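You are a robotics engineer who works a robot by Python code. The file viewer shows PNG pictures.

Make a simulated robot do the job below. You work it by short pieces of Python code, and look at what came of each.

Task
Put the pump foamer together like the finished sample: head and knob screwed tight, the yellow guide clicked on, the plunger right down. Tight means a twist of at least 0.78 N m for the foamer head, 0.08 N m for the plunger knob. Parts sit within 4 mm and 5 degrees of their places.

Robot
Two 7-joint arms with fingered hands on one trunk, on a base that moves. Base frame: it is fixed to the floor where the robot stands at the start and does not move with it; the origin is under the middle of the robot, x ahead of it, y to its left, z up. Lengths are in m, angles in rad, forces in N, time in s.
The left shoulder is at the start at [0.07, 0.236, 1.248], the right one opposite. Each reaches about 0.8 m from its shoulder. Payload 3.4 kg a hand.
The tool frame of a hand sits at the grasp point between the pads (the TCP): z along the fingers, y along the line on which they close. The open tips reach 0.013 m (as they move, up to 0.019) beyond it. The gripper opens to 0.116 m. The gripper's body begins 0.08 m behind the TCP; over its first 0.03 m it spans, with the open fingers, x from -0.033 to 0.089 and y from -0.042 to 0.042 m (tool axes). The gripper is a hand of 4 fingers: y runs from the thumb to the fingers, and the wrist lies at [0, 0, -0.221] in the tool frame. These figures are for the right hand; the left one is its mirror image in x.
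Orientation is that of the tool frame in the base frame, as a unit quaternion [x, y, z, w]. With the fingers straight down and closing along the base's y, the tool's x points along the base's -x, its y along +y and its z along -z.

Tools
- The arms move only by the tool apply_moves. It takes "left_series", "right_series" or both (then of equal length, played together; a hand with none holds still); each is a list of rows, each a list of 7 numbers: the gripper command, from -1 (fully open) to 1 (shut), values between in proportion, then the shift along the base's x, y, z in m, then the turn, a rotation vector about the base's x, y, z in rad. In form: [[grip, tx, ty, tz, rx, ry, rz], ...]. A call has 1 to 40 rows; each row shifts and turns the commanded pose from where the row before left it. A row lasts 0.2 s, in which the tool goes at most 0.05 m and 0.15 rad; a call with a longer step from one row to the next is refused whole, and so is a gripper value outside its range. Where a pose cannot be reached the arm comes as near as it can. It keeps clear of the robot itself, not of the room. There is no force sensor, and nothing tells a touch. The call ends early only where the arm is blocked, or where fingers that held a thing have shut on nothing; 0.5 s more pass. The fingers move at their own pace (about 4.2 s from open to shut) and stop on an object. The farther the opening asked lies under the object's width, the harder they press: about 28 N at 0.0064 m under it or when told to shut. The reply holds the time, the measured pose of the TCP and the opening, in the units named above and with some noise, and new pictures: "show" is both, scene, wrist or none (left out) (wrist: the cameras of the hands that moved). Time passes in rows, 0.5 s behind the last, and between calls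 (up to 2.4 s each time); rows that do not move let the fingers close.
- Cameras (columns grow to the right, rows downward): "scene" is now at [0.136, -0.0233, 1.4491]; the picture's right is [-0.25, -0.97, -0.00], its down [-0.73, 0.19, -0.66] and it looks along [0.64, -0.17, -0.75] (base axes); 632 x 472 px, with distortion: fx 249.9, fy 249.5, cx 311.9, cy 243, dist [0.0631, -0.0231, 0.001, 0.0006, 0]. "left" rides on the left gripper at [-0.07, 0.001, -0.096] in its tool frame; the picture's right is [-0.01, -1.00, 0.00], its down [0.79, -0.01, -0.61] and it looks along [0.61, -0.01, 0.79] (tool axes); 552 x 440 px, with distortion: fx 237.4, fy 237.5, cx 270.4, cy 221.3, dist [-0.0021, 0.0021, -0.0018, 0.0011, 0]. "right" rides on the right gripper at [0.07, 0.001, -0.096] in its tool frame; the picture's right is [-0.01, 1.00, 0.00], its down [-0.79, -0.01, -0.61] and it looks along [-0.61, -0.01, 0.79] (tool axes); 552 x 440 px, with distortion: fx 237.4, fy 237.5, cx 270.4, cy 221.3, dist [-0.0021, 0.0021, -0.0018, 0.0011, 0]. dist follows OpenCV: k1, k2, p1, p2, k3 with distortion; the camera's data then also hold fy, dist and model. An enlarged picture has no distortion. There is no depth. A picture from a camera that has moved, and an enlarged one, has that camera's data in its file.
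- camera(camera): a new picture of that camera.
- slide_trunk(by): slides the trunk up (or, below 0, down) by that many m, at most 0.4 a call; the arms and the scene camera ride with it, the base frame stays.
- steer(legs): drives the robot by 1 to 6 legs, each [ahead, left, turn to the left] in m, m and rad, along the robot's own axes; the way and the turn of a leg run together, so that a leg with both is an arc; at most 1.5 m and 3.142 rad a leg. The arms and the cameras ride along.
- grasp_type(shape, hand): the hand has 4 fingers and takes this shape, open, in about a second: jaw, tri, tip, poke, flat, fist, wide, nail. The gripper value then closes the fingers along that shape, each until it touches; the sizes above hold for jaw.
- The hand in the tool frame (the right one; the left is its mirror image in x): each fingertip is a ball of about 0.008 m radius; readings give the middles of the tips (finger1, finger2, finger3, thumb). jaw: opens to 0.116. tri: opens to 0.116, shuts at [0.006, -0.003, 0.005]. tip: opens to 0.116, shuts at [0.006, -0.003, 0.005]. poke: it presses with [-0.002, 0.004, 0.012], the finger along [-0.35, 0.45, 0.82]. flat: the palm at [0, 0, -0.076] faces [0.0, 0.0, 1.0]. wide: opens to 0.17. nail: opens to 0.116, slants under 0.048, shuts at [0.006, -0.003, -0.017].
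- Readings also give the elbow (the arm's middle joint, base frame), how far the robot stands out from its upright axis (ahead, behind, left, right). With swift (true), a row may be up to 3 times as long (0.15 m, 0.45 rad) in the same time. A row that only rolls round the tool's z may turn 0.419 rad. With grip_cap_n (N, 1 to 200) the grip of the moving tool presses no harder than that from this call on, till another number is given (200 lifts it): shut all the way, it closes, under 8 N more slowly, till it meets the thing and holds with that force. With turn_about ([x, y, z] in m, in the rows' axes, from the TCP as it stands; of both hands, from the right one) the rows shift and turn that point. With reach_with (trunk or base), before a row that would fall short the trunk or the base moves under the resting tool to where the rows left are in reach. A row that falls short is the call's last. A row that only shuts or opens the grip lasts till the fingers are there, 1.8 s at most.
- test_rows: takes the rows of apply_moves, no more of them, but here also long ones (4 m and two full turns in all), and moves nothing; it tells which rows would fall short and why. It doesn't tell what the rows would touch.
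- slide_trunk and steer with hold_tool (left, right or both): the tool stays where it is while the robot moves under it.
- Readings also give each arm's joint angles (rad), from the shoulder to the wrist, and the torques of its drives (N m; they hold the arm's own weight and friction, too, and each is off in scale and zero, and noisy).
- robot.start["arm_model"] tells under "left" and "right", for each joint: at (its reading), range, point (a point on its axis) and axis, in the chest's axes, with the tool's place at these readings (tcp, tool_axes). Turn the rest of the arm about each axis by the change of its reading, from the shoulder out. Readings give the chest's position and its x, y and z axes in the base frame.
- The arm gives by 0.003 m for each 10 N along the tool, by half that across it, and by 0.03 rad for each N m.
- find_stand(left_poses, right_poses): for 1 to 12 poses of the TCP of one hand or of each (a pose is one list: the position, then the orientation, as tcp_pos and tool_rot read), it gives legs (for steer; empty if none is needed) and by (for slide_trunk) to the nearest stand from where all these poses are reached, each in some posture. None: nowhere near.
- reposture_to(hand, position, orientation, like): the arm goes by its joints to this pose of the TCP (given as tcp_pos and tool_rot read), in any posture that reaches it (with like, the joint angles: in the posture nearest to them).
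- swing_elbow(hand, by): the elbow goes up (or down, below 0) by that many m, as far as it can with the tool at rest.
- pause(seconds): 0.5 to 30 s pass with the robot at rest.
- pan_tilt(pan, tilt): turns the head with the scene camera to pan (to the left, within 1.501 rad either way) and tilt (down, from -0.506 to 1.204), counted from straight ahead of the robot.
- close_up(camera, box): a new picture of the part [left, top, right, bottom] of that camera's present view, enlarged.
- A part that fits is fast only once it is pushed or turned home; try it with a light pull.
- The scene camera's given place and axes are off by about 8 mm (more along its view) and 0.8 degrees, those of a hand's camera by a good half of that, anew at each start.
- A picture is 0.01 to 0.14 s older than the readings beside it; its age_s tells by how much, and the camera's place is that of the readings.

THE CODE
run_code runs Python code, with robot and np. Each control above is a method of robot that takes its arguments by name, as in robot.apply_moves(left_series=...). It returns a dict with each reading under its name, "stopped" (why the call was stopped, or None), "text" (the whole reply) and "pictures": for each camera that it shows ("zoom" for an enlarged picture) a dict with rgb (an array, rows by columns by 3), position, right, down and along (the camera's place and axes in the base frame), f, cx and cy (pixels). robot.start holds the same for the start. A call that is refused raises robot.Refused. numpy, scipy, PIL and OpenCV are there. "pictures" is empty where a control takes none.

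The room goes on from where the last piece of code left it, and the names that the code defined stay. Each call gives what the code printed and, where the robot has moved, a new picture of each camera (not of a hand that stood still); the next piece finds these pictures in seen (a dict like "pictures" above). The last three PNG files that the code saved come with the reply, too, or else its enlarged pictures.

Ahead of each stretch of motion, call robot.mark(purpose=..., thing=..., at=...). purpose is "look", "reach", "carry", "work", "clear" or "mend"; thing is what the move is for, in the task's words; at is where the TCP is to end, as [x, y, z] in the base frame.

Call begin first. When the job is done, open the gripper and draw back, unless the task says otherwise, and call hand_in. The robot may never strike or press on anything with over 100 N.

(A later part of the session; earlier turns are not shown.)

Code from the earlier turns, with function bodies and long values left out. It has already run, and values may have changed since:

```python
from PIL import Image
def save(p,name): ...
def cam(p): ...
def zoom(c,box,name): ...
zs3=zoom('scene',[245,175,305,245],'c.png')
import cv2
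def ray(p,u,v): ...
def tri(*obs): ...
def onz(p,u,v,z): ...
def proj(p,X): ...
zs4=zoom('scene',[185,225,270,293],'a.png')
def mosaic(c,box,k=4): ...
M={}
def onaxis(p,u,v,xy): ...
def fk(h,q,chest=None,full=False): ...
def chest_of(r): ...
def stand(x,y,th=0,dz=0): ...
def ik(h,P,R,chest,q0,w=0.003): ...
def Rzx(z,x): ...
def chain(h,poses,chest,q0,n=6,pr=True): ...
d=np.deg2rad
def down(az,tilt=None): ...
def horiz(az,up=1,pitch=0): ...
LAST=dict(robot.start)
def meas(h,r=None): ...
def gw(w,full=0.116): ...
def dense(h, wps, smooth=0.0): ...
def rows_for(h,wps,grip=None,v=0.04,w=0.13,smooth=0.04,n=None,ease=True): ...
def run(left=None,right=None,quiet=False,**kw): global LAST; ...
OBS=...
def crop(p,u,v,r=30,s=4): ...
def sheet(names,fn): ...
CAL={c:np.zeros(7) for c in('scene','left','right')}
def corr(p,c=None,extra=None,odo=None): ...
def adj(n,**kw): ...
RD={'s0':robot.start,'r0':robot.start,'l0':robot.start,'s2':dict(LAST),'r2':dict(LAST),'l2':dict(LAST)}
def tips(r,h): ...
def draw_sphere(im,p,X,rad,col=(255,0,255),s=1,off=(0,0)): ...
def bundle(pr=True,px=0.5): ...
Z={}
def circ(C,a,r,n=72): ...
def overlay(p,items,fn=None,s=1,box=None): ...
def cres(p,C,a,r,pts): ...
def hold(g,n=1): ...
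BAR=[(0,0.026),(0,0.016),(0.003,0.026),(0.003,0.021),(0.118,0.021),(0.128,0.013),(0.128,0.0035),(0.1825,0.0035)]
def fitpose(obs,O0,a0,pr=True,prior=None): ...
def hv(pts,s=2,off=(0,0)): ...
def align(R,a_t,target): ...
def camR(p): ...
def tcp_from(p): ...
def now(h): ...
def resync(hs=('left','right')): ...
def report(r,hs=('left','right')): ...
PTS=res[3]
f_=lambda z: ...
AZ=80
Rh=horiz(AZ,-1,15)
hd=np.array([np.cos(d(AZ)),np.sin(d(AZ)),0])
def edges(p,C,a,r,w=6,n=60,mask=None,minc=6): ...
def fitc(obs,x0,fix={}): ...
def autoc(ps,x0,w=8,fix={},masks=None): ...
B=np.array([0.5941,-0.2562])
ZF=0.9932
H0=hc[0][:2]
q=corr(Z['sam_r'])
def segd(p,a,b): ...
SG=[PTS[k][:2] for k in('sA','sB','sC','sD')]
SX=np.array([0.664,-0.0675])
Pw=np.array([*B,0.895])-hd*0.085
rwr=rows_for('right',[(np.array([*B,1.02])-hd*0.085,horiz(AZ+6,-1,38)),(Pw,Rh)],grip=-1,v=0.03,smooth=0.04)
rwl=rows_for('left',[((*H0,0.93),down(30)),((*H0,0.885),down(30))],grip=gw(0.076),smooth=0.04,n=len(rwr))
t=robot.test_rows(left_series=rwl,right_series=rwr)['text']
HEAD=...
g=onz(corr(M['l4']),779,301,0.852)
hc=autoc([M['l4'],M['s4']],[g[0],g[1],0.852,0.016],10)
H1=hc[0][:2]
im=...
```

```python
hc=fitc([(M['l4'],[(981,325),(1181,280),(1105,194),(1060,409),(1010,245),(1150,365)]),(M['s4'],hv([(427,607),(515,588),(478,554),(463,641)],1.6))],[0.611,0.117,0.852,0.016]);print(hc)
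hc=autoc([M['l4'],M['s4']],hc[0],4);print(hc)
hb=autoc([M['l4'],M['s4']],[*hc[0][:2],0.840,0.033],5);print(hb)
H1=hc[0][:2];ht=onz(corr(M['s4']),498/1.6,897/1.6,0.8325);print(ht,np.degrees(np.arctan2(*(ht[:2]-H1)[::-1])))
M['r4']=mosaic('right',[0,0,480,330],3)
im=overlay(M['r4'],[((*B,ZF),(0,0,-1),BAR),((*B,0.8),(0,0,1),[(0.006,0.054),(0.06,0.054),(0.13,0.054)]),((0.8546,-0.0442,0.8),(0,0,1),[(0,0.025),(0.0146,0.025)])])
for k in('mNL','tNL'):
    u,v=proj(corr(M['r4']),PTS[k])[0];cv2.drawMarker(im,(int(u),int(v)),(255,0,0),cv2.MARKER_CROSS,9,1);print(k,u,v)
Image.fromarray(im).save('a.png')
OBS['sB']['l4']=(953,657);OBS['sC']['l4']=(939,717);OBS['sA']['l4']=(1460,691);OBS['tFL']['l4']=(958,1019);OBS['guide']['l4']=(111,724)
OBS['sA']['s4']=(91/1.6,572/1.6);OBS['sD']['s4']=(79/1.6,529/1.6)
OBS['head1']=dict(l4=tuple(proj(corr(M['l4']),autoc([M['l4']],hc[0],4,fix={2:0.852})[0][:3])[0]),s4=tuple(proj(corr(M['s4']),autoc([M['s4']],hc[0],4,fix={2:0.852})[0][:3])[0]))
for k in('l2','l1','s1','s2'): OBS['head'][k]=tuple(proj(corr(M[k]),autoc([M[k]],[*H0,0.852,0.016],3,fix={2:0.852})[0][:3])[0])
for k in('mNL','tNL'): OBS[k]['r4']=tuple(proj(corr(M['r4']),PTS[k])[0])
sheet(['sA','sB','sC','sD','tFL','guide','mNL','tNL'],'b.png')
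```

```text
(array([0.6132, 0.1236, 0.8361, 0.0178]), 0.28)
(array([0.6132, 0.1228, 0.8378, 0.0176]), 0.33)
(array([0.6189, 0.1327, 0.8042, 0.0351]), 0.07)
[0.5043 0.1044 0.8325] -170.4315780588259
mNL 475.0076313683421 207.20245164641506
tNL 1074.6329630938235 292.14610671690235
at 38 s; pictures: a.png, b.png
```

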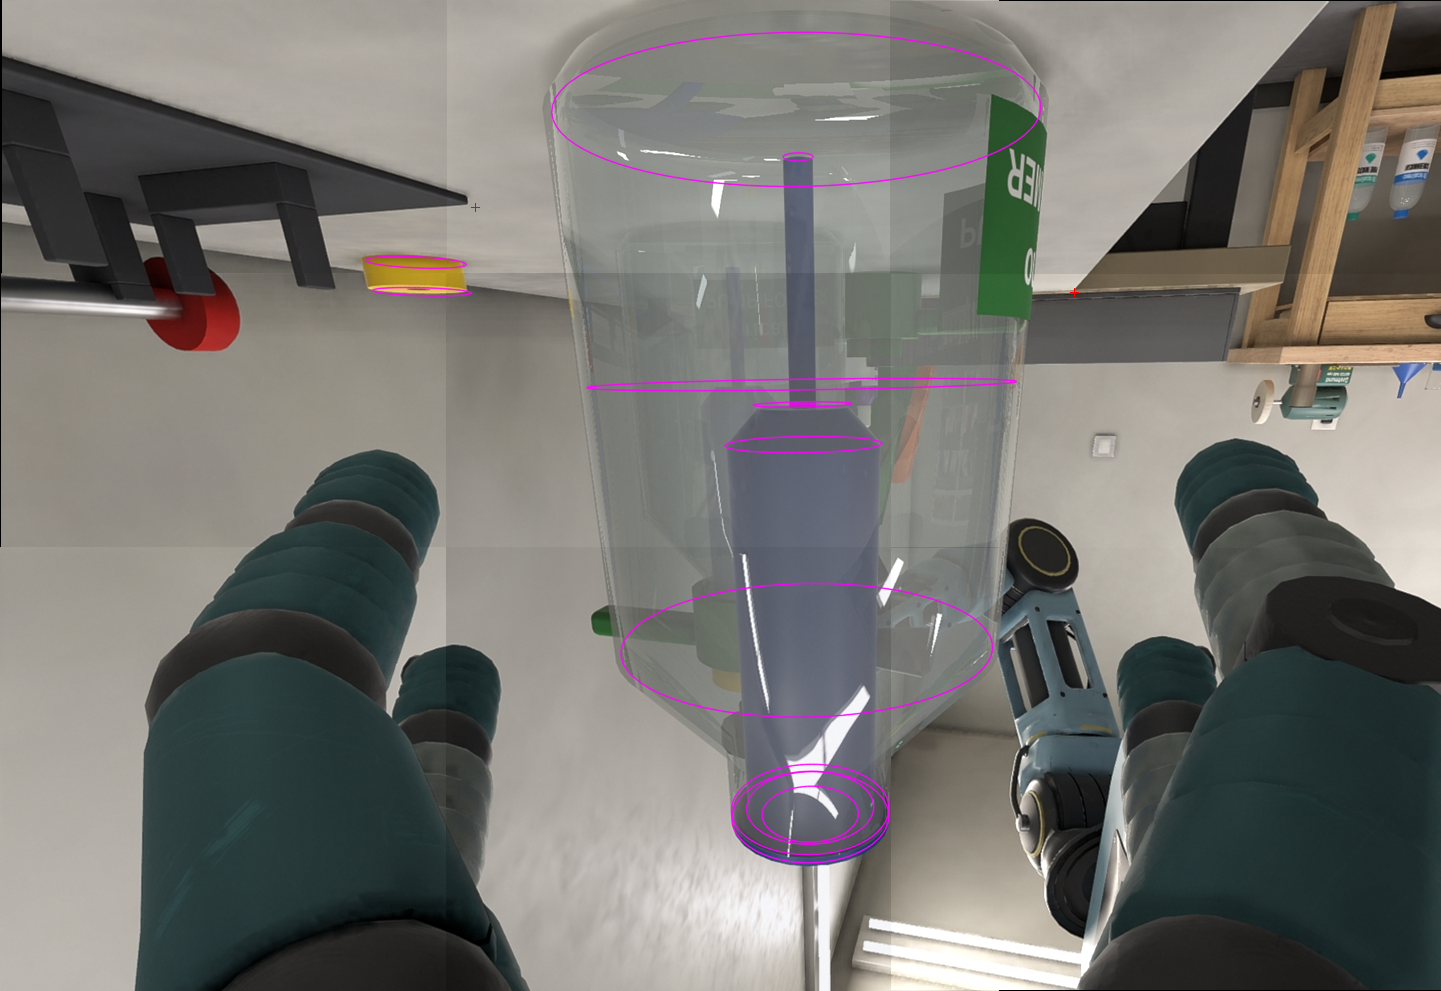

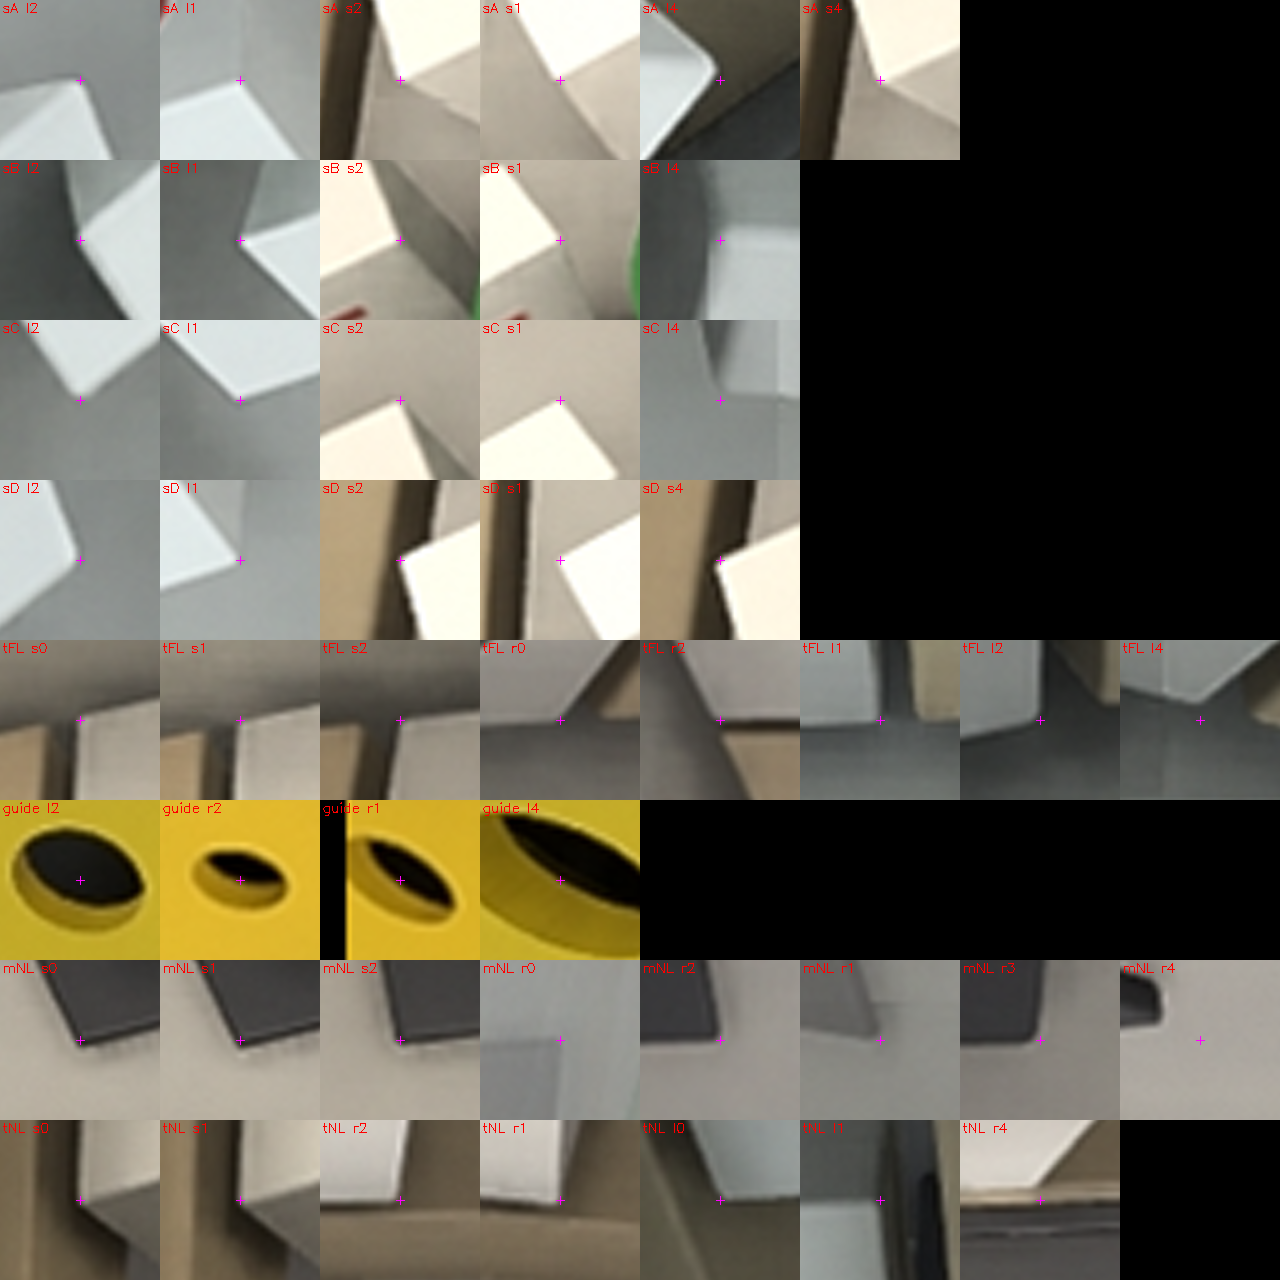

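```python
adj('sA',l4=(-3,-9));adj('sB',l4=(-9,-11));adj('sC',l4=(0,-8));adj('sD',s4=(-4,3));adj('tFL',l4=(0,-15));adj('guide',l4=(0,0))
adj('mNL',r4=(-34,-16),r3=(-3,0));adj('tNL',r4=(-3,-13));OBS['guide']['r4']=(419,289)
del OBS['head1']
res=bundle();CAL.update(res[0]);PTS=res[3]
print({k:(v*1000).round(2) for k,v in res[2].items()})
for p in(M['l4'],M['s4']):
    print(autoc([p],[0.612,0.1166,0.852,0.016],6,fix={2:0.852}),autoc([p],[0.612,0.1166,0.841,0.033],6,fix={3:0.033}),autoc([p],[0.612,0.1166,0.841,0.033],6,fix={2:0.840}))
```

```text
cost 106.97560488216106 rms px 0.34797150506400204 sil rms mm 0.606688465292061 dr -0.0003557089788312463
scene [-0.2 -3.1 13.1  3.9  4.8  3.8 -0. ] +- [0.5 0.4 0.3 0.6 0.7 0.4 0. ]
left [-1.6 -3.9  1.   0.5  1.6 -2.6 -0. ] +- [0.3 0.3 0.4 0.8 0.6 0.5 0. ]
right [ 0.9  4.7 -1.  -8.2 -0.4  3.3  0. ] +- [0.3 0.3 0.3 0.5 0.5 0.5 0. ]
tNL [0.4545 0.2832 0.7989] [0.2 0.2 0.4]
tNR [ 0.5108 -0.4867  0.799 ] [0.2 0.3 0.4]
tFR [ 0.9448 -0.4549  0.799 ] [0.4 0.3 0.4]
tFL [0.8883 0.3147 0.799 ] [0.4 0.3 0.4]
mFL [ 0.8638 -0.1746  0.8019] [0.5 0.3 0.4]
mFR [ 0.8816 -0.4145  0.8019] [0.3 0.3 0.4]
mNR [ 0.742  -0.4244  0.8018] [0.3 0.3 0.4]
mNL [ 0.7244 -0.1851  0.802 ] [0.3 0.2 0.3]
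sA [0.6296 0.2672 0.8387] [0.2 0.2 0.4]
sD [0.647  0.2756 0.839 ] [0.2 0.3 0.5]
sC [0.7039 0.1588 0.839 ] [0.2 0.2 0.4]
sB [0.6868 0.1502 0.8383] [0.2 0.2 0.4]
guide [ 0.8547 -0.0444  0.8133] [0.3 0.2 0.4]
head [0.6752 0.1063 0.8515] [0.2 0.2 0.5]
rodtip [ 0.8426 -0.3749  0.8332] [0.4 0.4 0.5]
tubetip [ 0.7736 -0.3905  0.8332] [0.3 0.3 0.5]
board [ 0.7309 -0.516   0.8052] [0.3 0.3 0.5]
ydisk [ 0.6421 -0.5726  0.8161] [0.3 0.3 0.6]
{'l0': array([ 0.11, -0.06, -0.07, -0.17, -0.21, -0.06]), 'l1': array([ 0.05,  0.13,  0.19, -0.33, -0.51,  0.08]), 'l2': array([-0.13, -0.26, -0.52,  0.15,  0.66, -0.03]), 'l4': array([ 0.09,  0.11,  0.24,  0.25, -0.22,  0.03]), 'r0': array([-0.06,  0.18, -0.01,  0.28,  0.14,  0.24]), 'r1': array([ 0.15, -0.2 ,  0.05, -0.16, -0.18, -0.44]), 'r2': array([ 0.04,  0.39,  0.2 ,  0.18, -0.26,  0.33]), 'r3': array([ 0.65, -0.06, -0.1 , -0.08, -0.28, -0.11]), 'r4': array([-0.41,  0.21,  0.06,  0.37,  0.09,  0.41]), 's0': array([-0.08,  0.09, -0.11, -0.09,  0.1 ,  0.1 ]), 's1': array([-0.19,  0.02,  0.16, -0.03,  0.08,  0.17]), 's2': array([ 0.25, -0.02, -0.12,  0.16, -0.06, -0.21]), 's4': array([ 0.04, -0.03, -0.01, -0.09, -0.09, -0.1 ])}
(array([0.6133, 0.1173, 0.852 , 0.0158]), 0.19) (array([0.6133, 0.1175, 0.8394, 0.033 ]), 0.18) (array([0.6133, 0.1173, 0.84  , 0.0329]), 0.18)
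(array([0.6105, 0.1168, 0.852 , 0.0166]), 0.61) (array([0.607 , 0.1183, 0.8404, 0.033 ]), 0.05) (array([0.6071, 0.1185, 0.84  , 0.033 ]), 0.05)
at 38 s; pictures: none, as the robot has not moved
```

```python
za=mosaic('scene',[190,255,240,315],8);zb=mosaic('left',[270,10,440,170],3);zc=mosaic('right',[270,80,320,130],8)
ith=[((0.6133,0.1173,0.7995),(0,0,1),HEAD)]
overlay(za,ith,'a.png',1.5);overlay(zb,ith,'b.png',1.2)
zc2=dict(zc);zc2['rgb']=np.clip((zc['rgb'].astype(float)-zc['rgb'].mean())*4+128,0,255).astype(np.uint8);overlay(zc2,ith,'c.png',1.5)
print(cam(za),cam(zb))
```

```text
{'position': array([ 0.4132, -0.1053,  1.429 ]), 'right': array([-0.0548, -0.9985, -0.0006]), 'down': array([-0.8991,  0.0496, -0.435 ]), 'along': array([ 0.4344, -0.0233, -0.9004]), 'f': 1999.2, 'cx': np.float64(1079.593884766695), 'cy': np.float64(-93.98161446143122), 'cam': 'scene', 'sd': array([0., 0., 0.])} {'position': array([0.6157, 0.071 , 0.9815]), 'right': array([-0.5064,  0.8623, -0.0008]), 'down': array([0.6869, 0.404 , 0.6041]), 'along': array([ 0.5213,  0.3054, -0.7969]), 'f': 712.2, 'cx': np.float64(22.764839478480305), 'cy': np.float64(632.2235244637601), 'cam': 'left', 'sd': array([0., 0., 0.])}
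at 38 s; pictures: a.png, b.png, c.png
```

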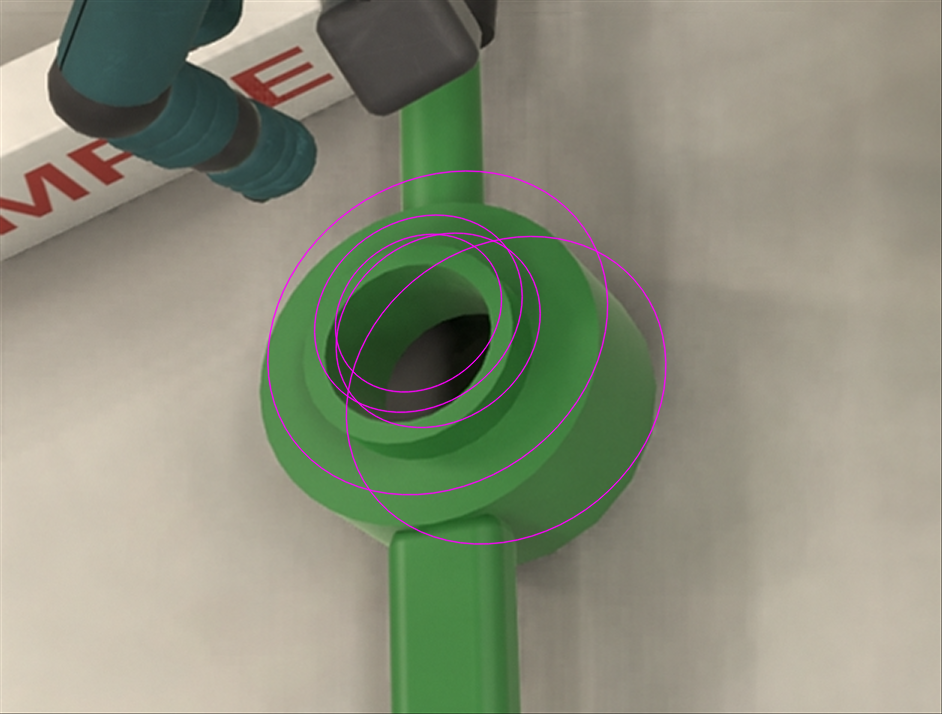

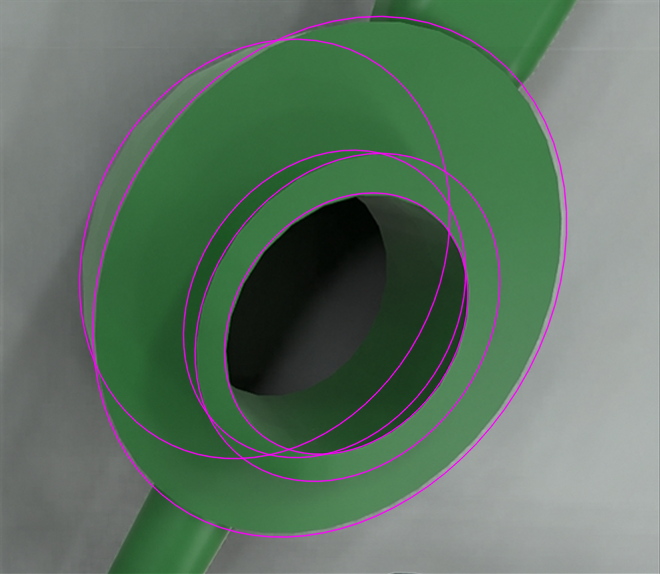

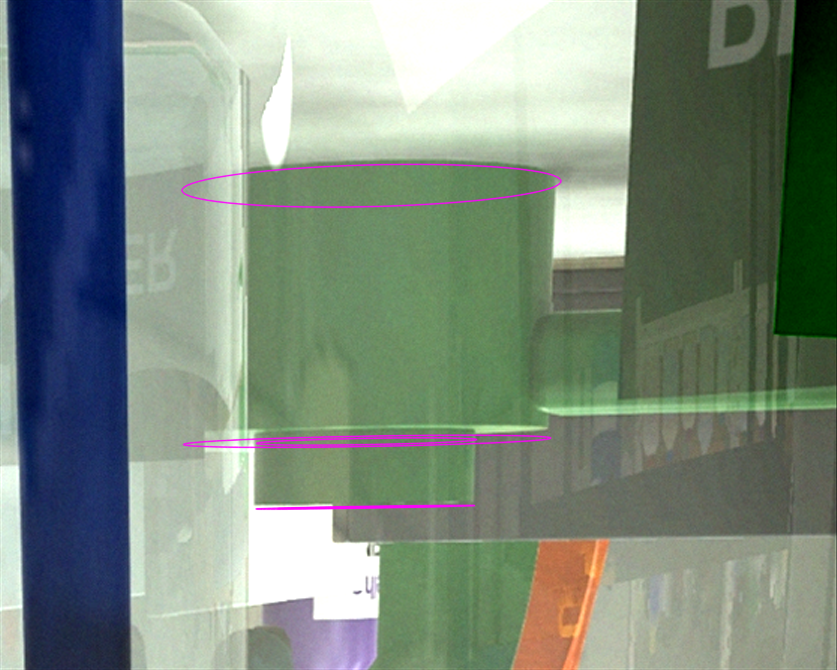

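```python
print({c:robot.camera(camera=c)['pictures'][c]['age_s'] for c in('scene','left','right')})
robot.mark(purpose='look',thing='foamer head',at=list(map(float,now('left')[0])))
r=robot.pause(seconds=0.5);LAST.update(r)
za=mosaic('scene',[170,250,260,340],5);zb=mosaic('left',[270,0,480,170],3);zc=mosaic('right',[270,80,320,130],8)
overlay(za,ith,'a.png',1.5);overlay(zb,ith,'b.png',1.2)
print({c:robot.camera(camera=c)['pictures'][c]['age_s'] for c in('scene','left','right')})
```

```text
{'scene': 0.024, 'left': 0.05, 'right': 0.048}
{'scene': 0.033, 'left': 0.026, 'right': 0.024}
at 38 s; pictures: scene, a.png, b.png
```

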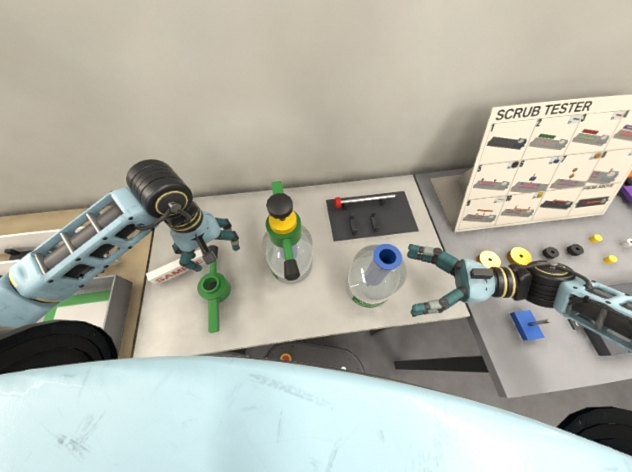

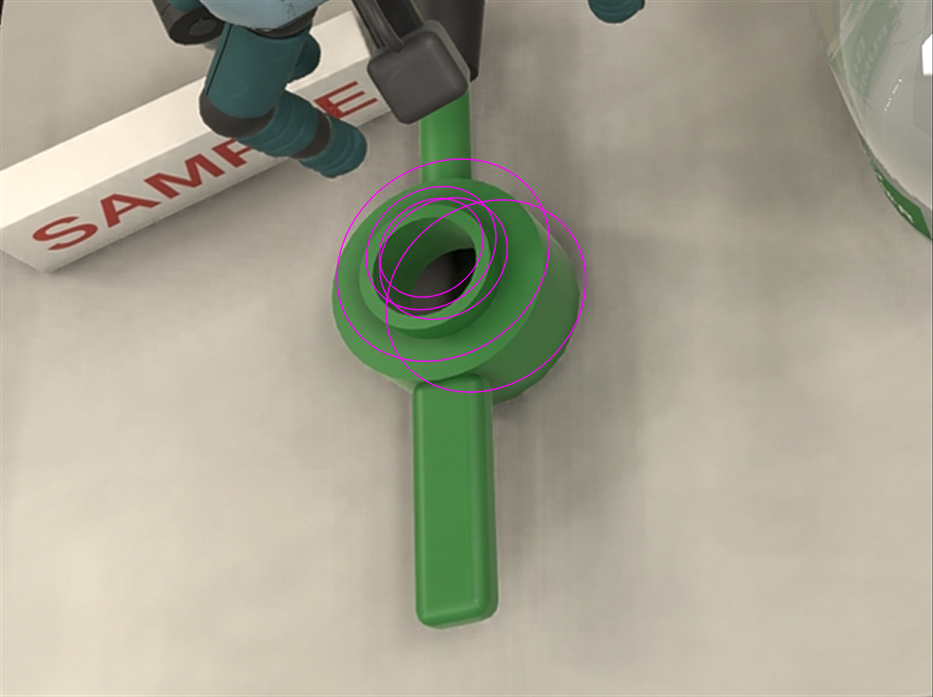

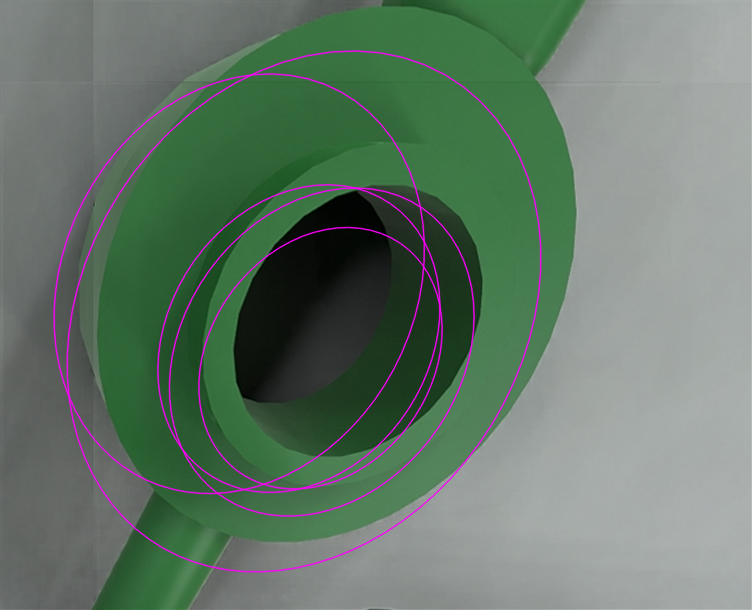

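```python
a=autoc([zb],[0.607,0.1184,0.8515,0.016],6,fix={2:0.8515});b=autoc([za],[0.607,0.1184,0.8515,0.016],4,fix={2:0.8515});print(a,b)
H1=(a[0][:2]+b[0][:2])/2
HEAD=[(0,0.033),(0.040,0.033),(0.040,0.02),(0.052,0.02),(0.052,0.016)]
resync(['left'])
robot.mark(purpose='reach',thing='foamer head',at=[float(H1[0]),float(H1[1]),0.829])
rwl=rows_for('left',[((*H1,0.882),down(-18)),((*H1,0.829),down(-18))],grip=gw(0.078),v=0.02,smooth=0.015)
r=run(left=rwl)
overlay(mosaic('left',[100,60,440,340],2),[((*H1,0.7995),(0,0,1),HEAD)],'a.png');
```

```text
(array([0.6075, 0.1184, 0.8515, 0.0159]), 0.19) (array([0.6073, 0.1187, 0.8515, 0.0158]), 0.06)
t 41.1 stopped None trunk [-0.755, 0.185]
left P [0.6087 0.1198 0.8299] dP(mm) [1.3 1.2 0.9] dR [-0.0007 -0.0051  0.0005] w 0.0767 
   q [-0.356, 1.122, -0.361, 2.356, -2.405, 1.412, 2.316] tau [3.94, 5.42, 2.99, 3.68, 0.04, 0.1, 0.02] elbow [0.4443, 0.367, 1.1205] 
   tips [[-0.0188, 0.0457, 0.0047], [0.0193, 0.0468, 0.0053], [0.0188, -0.0472, 0.0049], [-0.0188, -0.0479, 0.0046]]
at 41 s; pictures: scene, left, a.png
```

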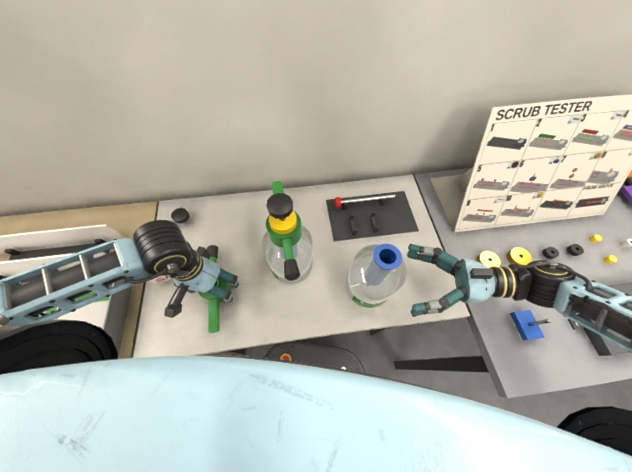

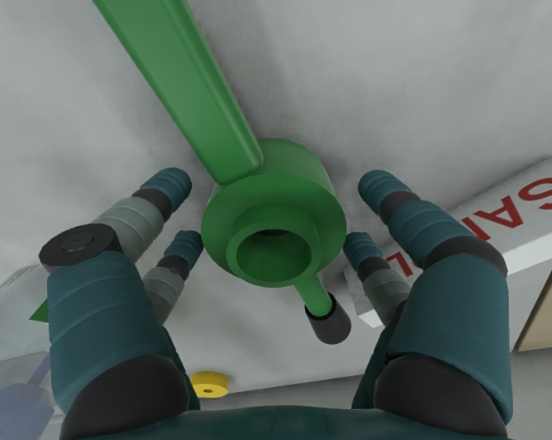

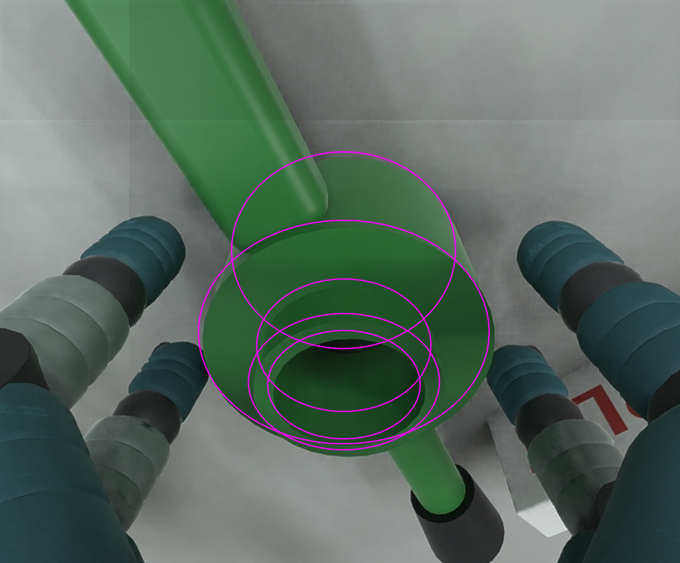

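```python
resync(['left'])
r=run(left=[[gw(0.07),-0.0005,-0.0008,0,0,0.004,0]]+hold(1,2))
resync(['left'])
PHI0=-38
wps=[((0.63,0.11,0.93),down(-18)),((0.69,0.07,1.14),down(-20)),((0.60,-0.225,1.14),down(PHI0)),((*B,1.10),down(PHI0)),((*B,1.036),down(PHI0))]
rwl=rows_for('left',wps,v=0.035,smooth=0.04)
print(len(rwl),robot.test_rows(left_series=rwl)['text'])
chain('left',[(str(i),*w) for i,w in enumerate(wps)],chest_of(LAST),LAST['left_joint angles']);
zb=mosaic('left',[130,100,420,330],3);P,R=now('left')
a=autoc([zb],[*P[:2],0.8515,0.016],16,fix={3:0.0159});b=autoc([zb],[*a[0][:2],0.8395,0.033],10,fix={3:0.033});print(a,b,P)
overlay(zb,[((*a[0][:2],a[0][2]-0.052),(0,0,1),HEAD)],'a.png');
```

```text
t 42.7 stopped None trunk [-0.755, 0.185]
left P [0.609  0.1199 0.8296] dP(mm) [ 0.8  0.9 -0.3] dR [ 0.0001 -0.0047  0.0008] w 0.0482 
   q [-0.356, 1.121, -0.361, 2.354, -2.407, 1.412, 2.316] tau [2.9, 5.87, 2.95, 4.09, 0.1, 0.03, 0.01] elbow [0.4443, 0.367, 1.1205] 
   tips [[-0.0193, 0.0315, 0.0045], [0.0188, 0.0331, 0.0051], [0.0197, -0.0324, 0.0044], [-0.019, -0.0309, 0.0033]]
23 every row is in reach
left fingertips at the last pose, as now bent (base frame): [[0.557, -0.273, 1.03], [0.586, -0.297, 1.03], [0.626, -0.246, 1.031], [0.596, -0.223, 1.031]]
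0 [-0.19  1.02 -0.13  2.48 -2.17  1.8   2.29] err 0.0010 worst 0.0010 elbow [0.457 0.354 1.098]
1 [ 1.36  1.12 -0.94  2.23 -1.36  1.98  2.55] err 0.0000 worst 0.0012 elbow [0.596 0.331 1.236]
2 [ 1.59  0.03 -1.24  1.74 -1.49  1.89  2.84] err 0.0000 worst 0.0000 elbow [0.674 0.054 1.263]
3 [ 1.54 -0.06 -1.33  1.66 -1.58  1.81  2.82] err 0.0000 worst 0.0000 elbow [0.667 0.03  1.248]
4 [ 1.45 -0.03 -1.45  1.69 -1.68  1.71  2.82] err 0.0000 worst 0.0000 elbow [0.668 0.037 1.218]
(array([0.6089, 0.1193, 0.853 , 0.0159]), 0.33) (array([0.6086, 0.1195, 0.8412, 0.033 ]), 0.53) [0.609  0.1199 0.8296]
at 43 s; pictures: scene, left, a.png
```

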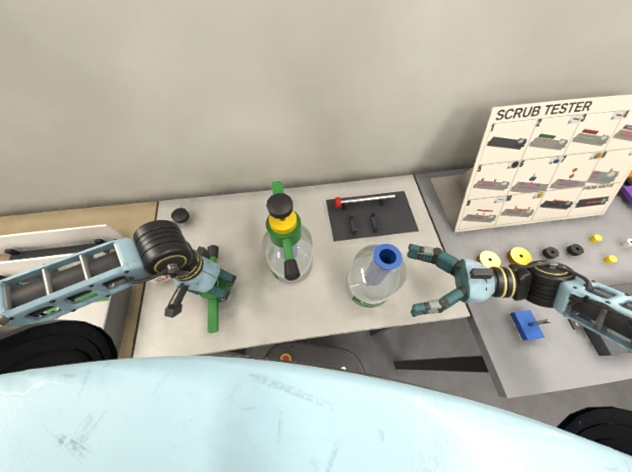

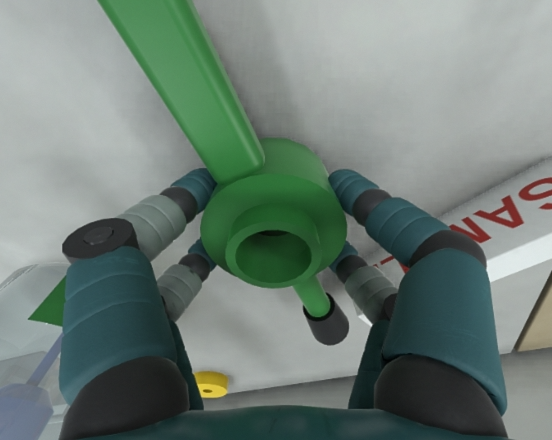

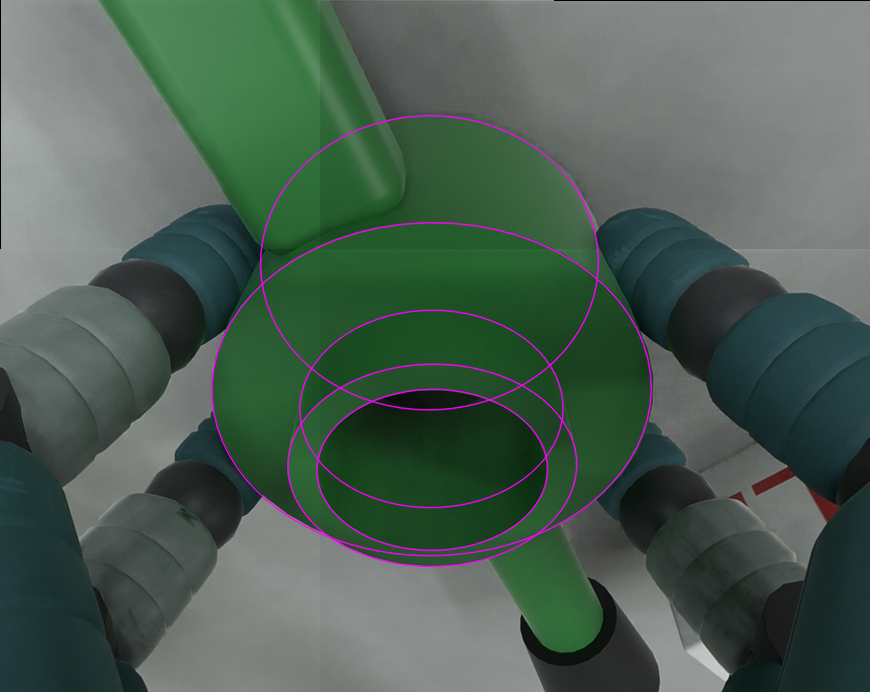

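```python
robot.mark(purpose='carry',thing='foamer head',at=[float(B[0]),float(B[1]),1.01])
r=run(left=rwl)
P,R=now('left');print(R)
za=mosaic('scene',[320,190,460,320],4);zb=mosaic('left',[130,60,420,330],3);zc=mosaic('right',[205,235,335,345],5)
Hh=np.array([0,0,0.0295])
ith=[(P+R@Hh,-R[:,2],HEAD),((*B,ZF),(0,0,-1),BAR[:3])]
overlay(za,ith,'a.png',1.5);overlay(zb,ith,'b.png');overlay(zc,ith,'c.png',1.5);
```

```text
t 48.8 stopped None trunk [-0.755, 0.185]
left P [ 0.5915 -0.2592  1.0355] dP(mm) [-2.6 -3.  -0.5] dR [0.0012 0.0066 0.0047] w 0.0482 
   q [1.723, -0.03, -1.66, 1.705, -1.428, 1.459, 2.836] tau [11.63, 0.71, 5.97, -0.54, 0.09, 0.04, 0.02] elbow [0.6683, 0.0321, 1.2889] 
   tips [[-0.0196, 0.0319, 0.0032], [0.0188, 0.0331, 0.0051], [0.0197, -0.0324, 0.0044], [-0.019, -0.0309, 0.0033]]
[[ 0.7909 -0.6119 -0.0066]
 [-0.6119 -0.7909  0.0012]
 [-0.006   0.0031 -1.    ]]
at 49 s; pictures: scene, left, a.png, b.png, c.png
```

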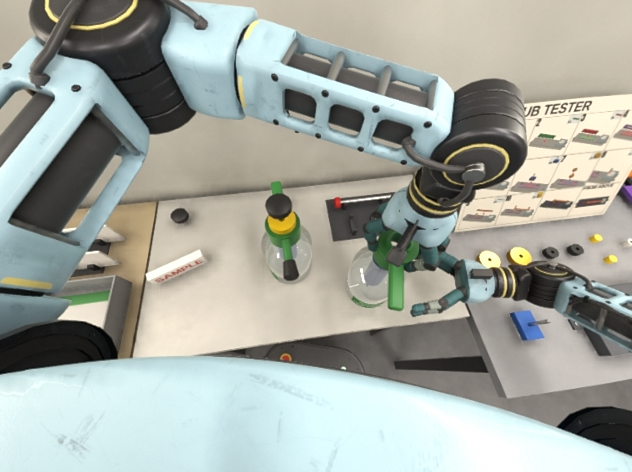

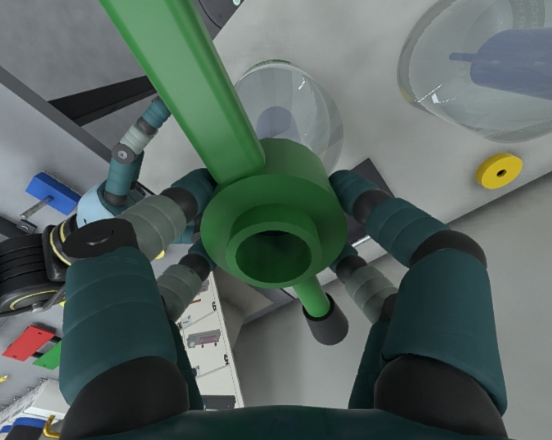

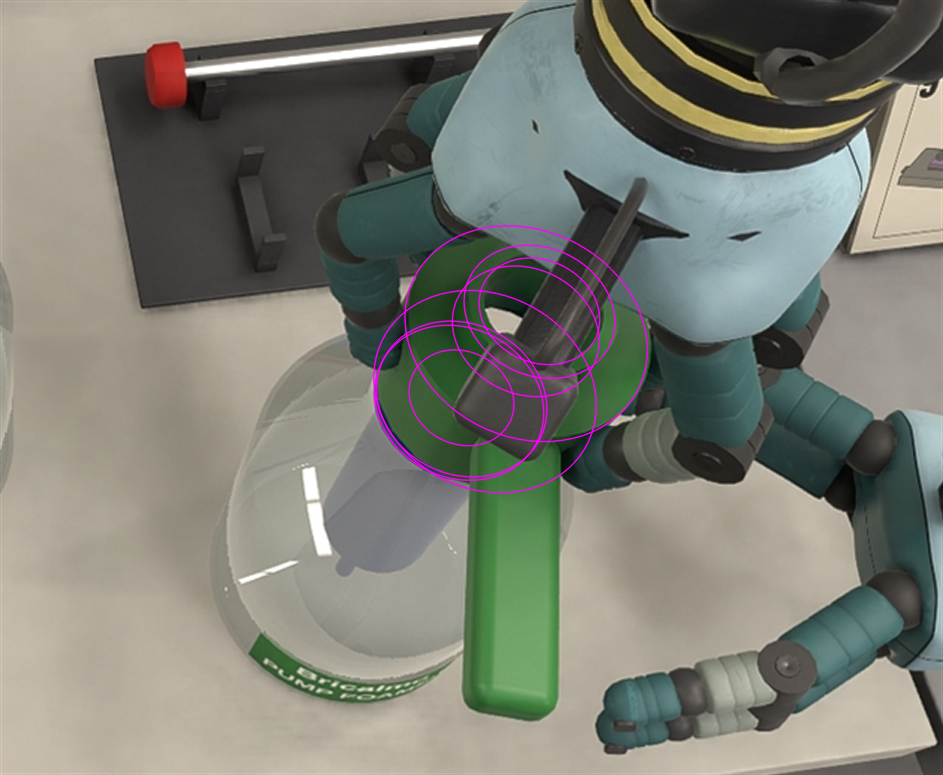

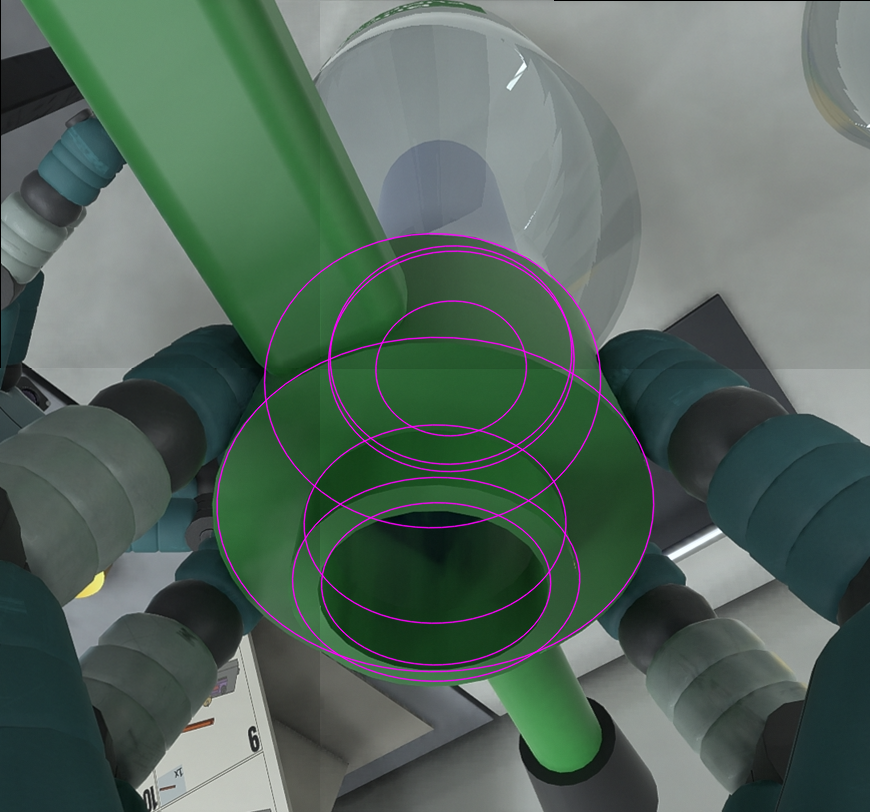

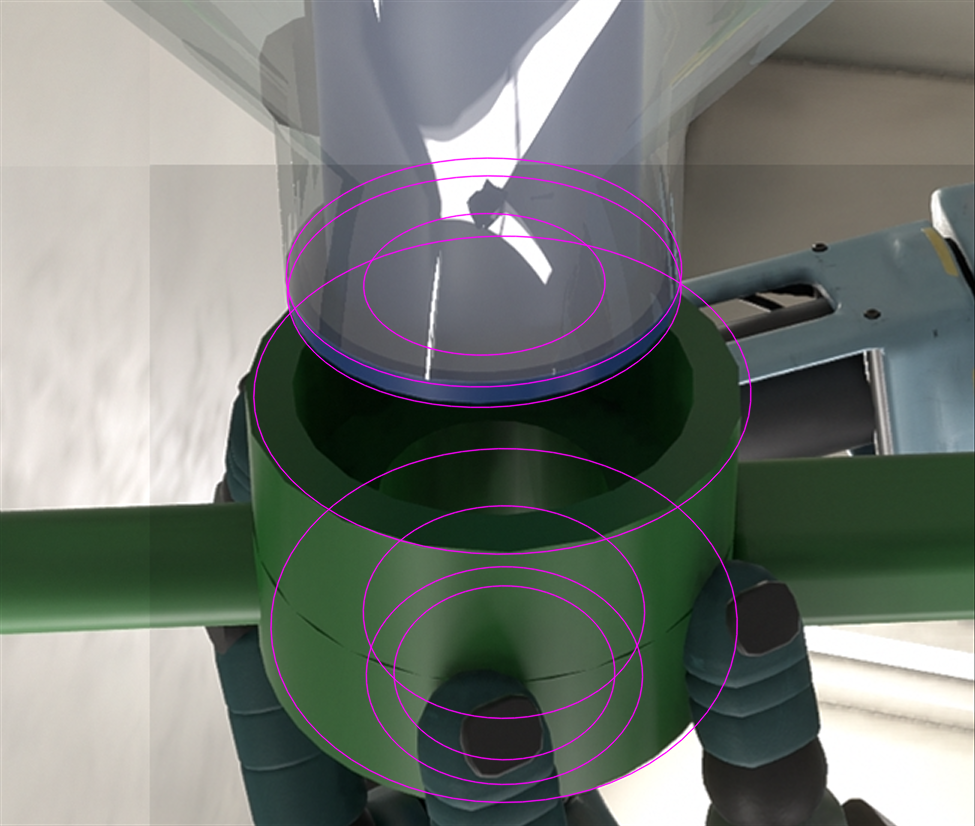

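```python
resync(['left'])
r=run(left=rows_for('left',[((*B,ZF+0.0295+0.003),down(PHI0))],v=0.006))
P,R=now('left')
za=mosaic('scene',[350,215,440,285],6);zc=mosaic('right',[215,235,325,323],5)
ith=[(P+R@Hh,-R[:,2],[(0,0.033),(0,0.0268),(0.04,0.033)]),((*B,ZF),(0,0,-1),[(0,0.0262),(0.003,0.0262),(0.118,0.021)])]
overlay(za,ith,'a.png',1.5);overlay(zc,ith,'c.png',2);
```

```text
t 50.3 stopped None trunk [-0.755, 0.185]
left P [ 0.5937 -0.2543  1.025 ] dP(mm) [-0.4  1.9 -0.7] dR [ 0.0032 -0.0013 -0.0059] w 0.0482 
   q [1.712, -0.021, -1.681, 1.721, -1.45, 1.44, 2.833] tau [11.49, 1.17, 6.26, -0.41, 0.12, 0.04, 0.02] elbow [0.6715, 0.0385, 1.2821] 
   tips [[-0.0196, 0.0319, 0.0032], [0.0188, 0.0331, 0.0051], [0.0197, -0.0324, 0.0044], [-0.019, -0.0309, 0.0033]]
at 50 s; pictures: scene, left, a.png, c.png
```

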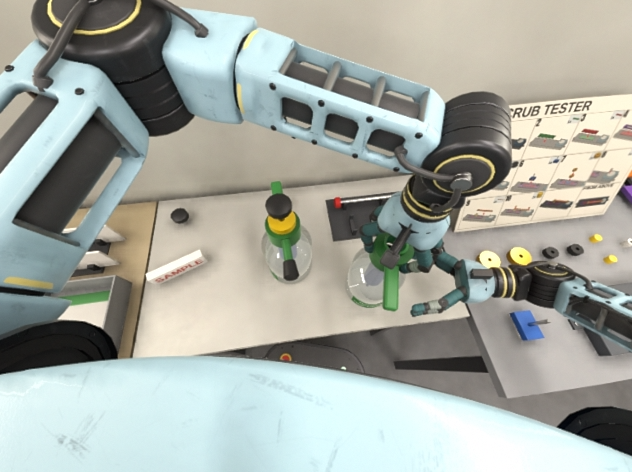

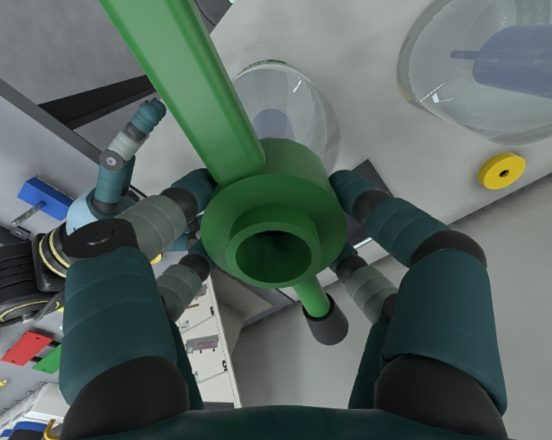

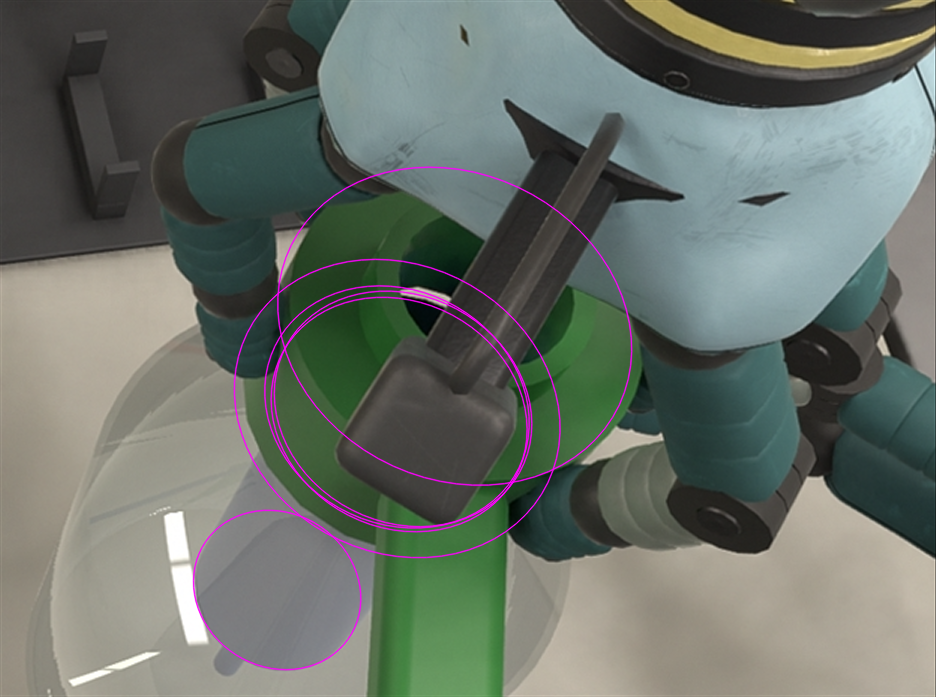

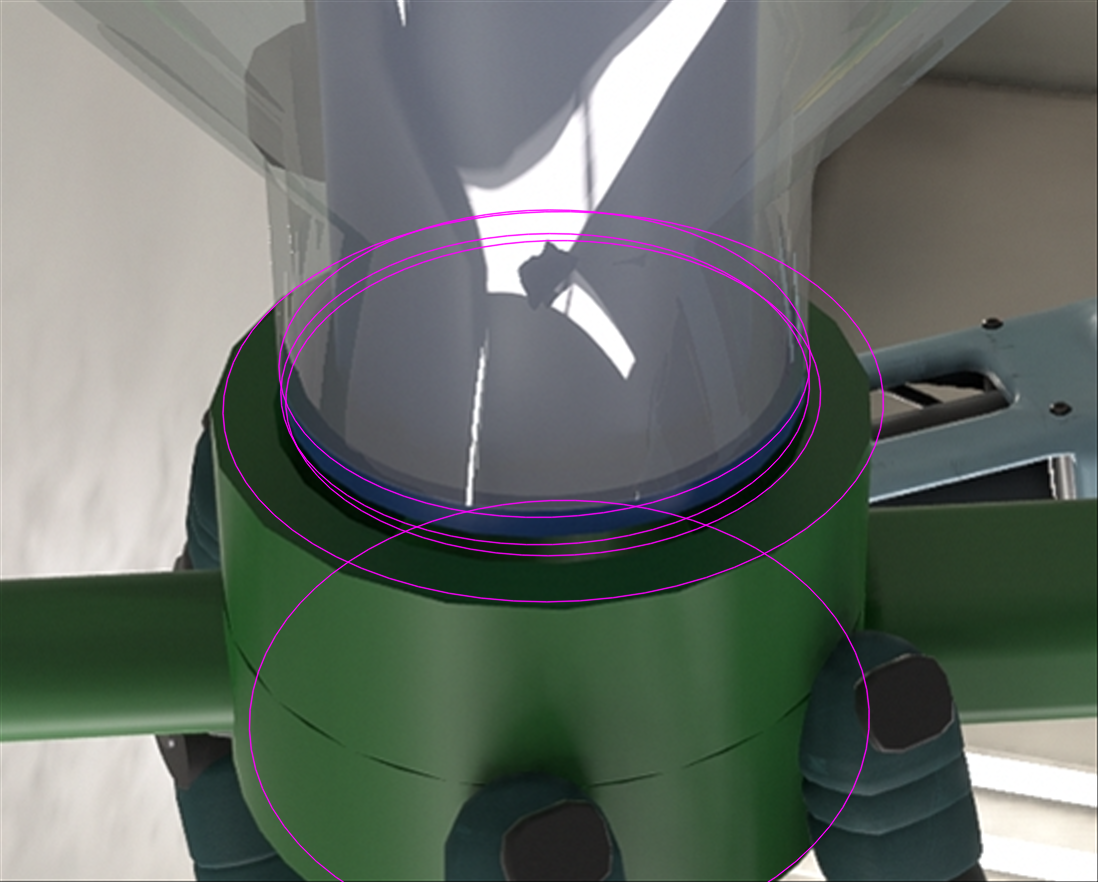

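```python
def Jac(h,q,r=None):
    P,R,pts,axs=fk(h,q,chest_of(r or LAST),True)
    return np.vstack([np.cross(axs,P-pts).T,axs.T])
def wrench(h,r1,r0):
    J=Jac(h,r1[h+'_joint angles'],r1);dt=np.array(r1[h+'_joint torques'])-np.array(r0[h+'_joint torques'])
    W=1/np.array([0.6,0.6,0.3,0.3,0.1,0.1,0.04]);return np.linalg.lstsq(J.T*W[:,None],dt*W,rcond=None)[0]
def headview(fn='c.png',z0=None):
    zc=mosaic('right',[215,235,325,323],5);P,R=now('left')
    x0=[*(B+[0.0003,0]),z0 or P[2]-0.0295,0.033];uv=proj(corr(zc),x0[:3])[0]
    a=autoc([zc],x0,8,fix={3:0.033,1:B[1]},masks=[lambda u,v:v>uv[1]]);print('rim',a)
    overlay(zc,[(a[0][:3],(0,0,1),[(0,0.033)]),((*B,ZF),(0,0,-1),[(0,0.0262)])],fn,2);return zc
base_l=dict(LAST)
r=run(left=[[1,0,0,-0.00275,0,0,0]]*4);print(wrench('left',LAST,base_l))
headview();
```

```text
t 51.7 stopped None trunk [-0.755, 0.185]
left P [ 0.5953 -0.2536  1.0137] dP(mm) [ 1.2  2.6 -1. ] dR [ 0.0033 -0.0041 -0.0062] w 0.0482 
   q [1.695, -0.023, -1.703, 1.721, -1.47, 1.421, 2.834] tau [11.34, 0.36, 6.07, -0.3, 0.14, -0.02, 0.03] elbow [0.6721, 0.0356, 1.2796] 
   tips [[-0.0196, 0.0319, 0.0032], [0.0188, 0.0331, 0.0051], [0.0197, -0.0324, 0.0044], [-0.019, -0.0309, 0.0033]]
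[-0.9636 -2.2801 -1.046   0.4578 -0.1801  0.0115]
rim (array([ 0.5943, -0.2562,  0.9829,  0.033 ]), 0.43)
at 52 s; pictures: scene, left, c.png
```

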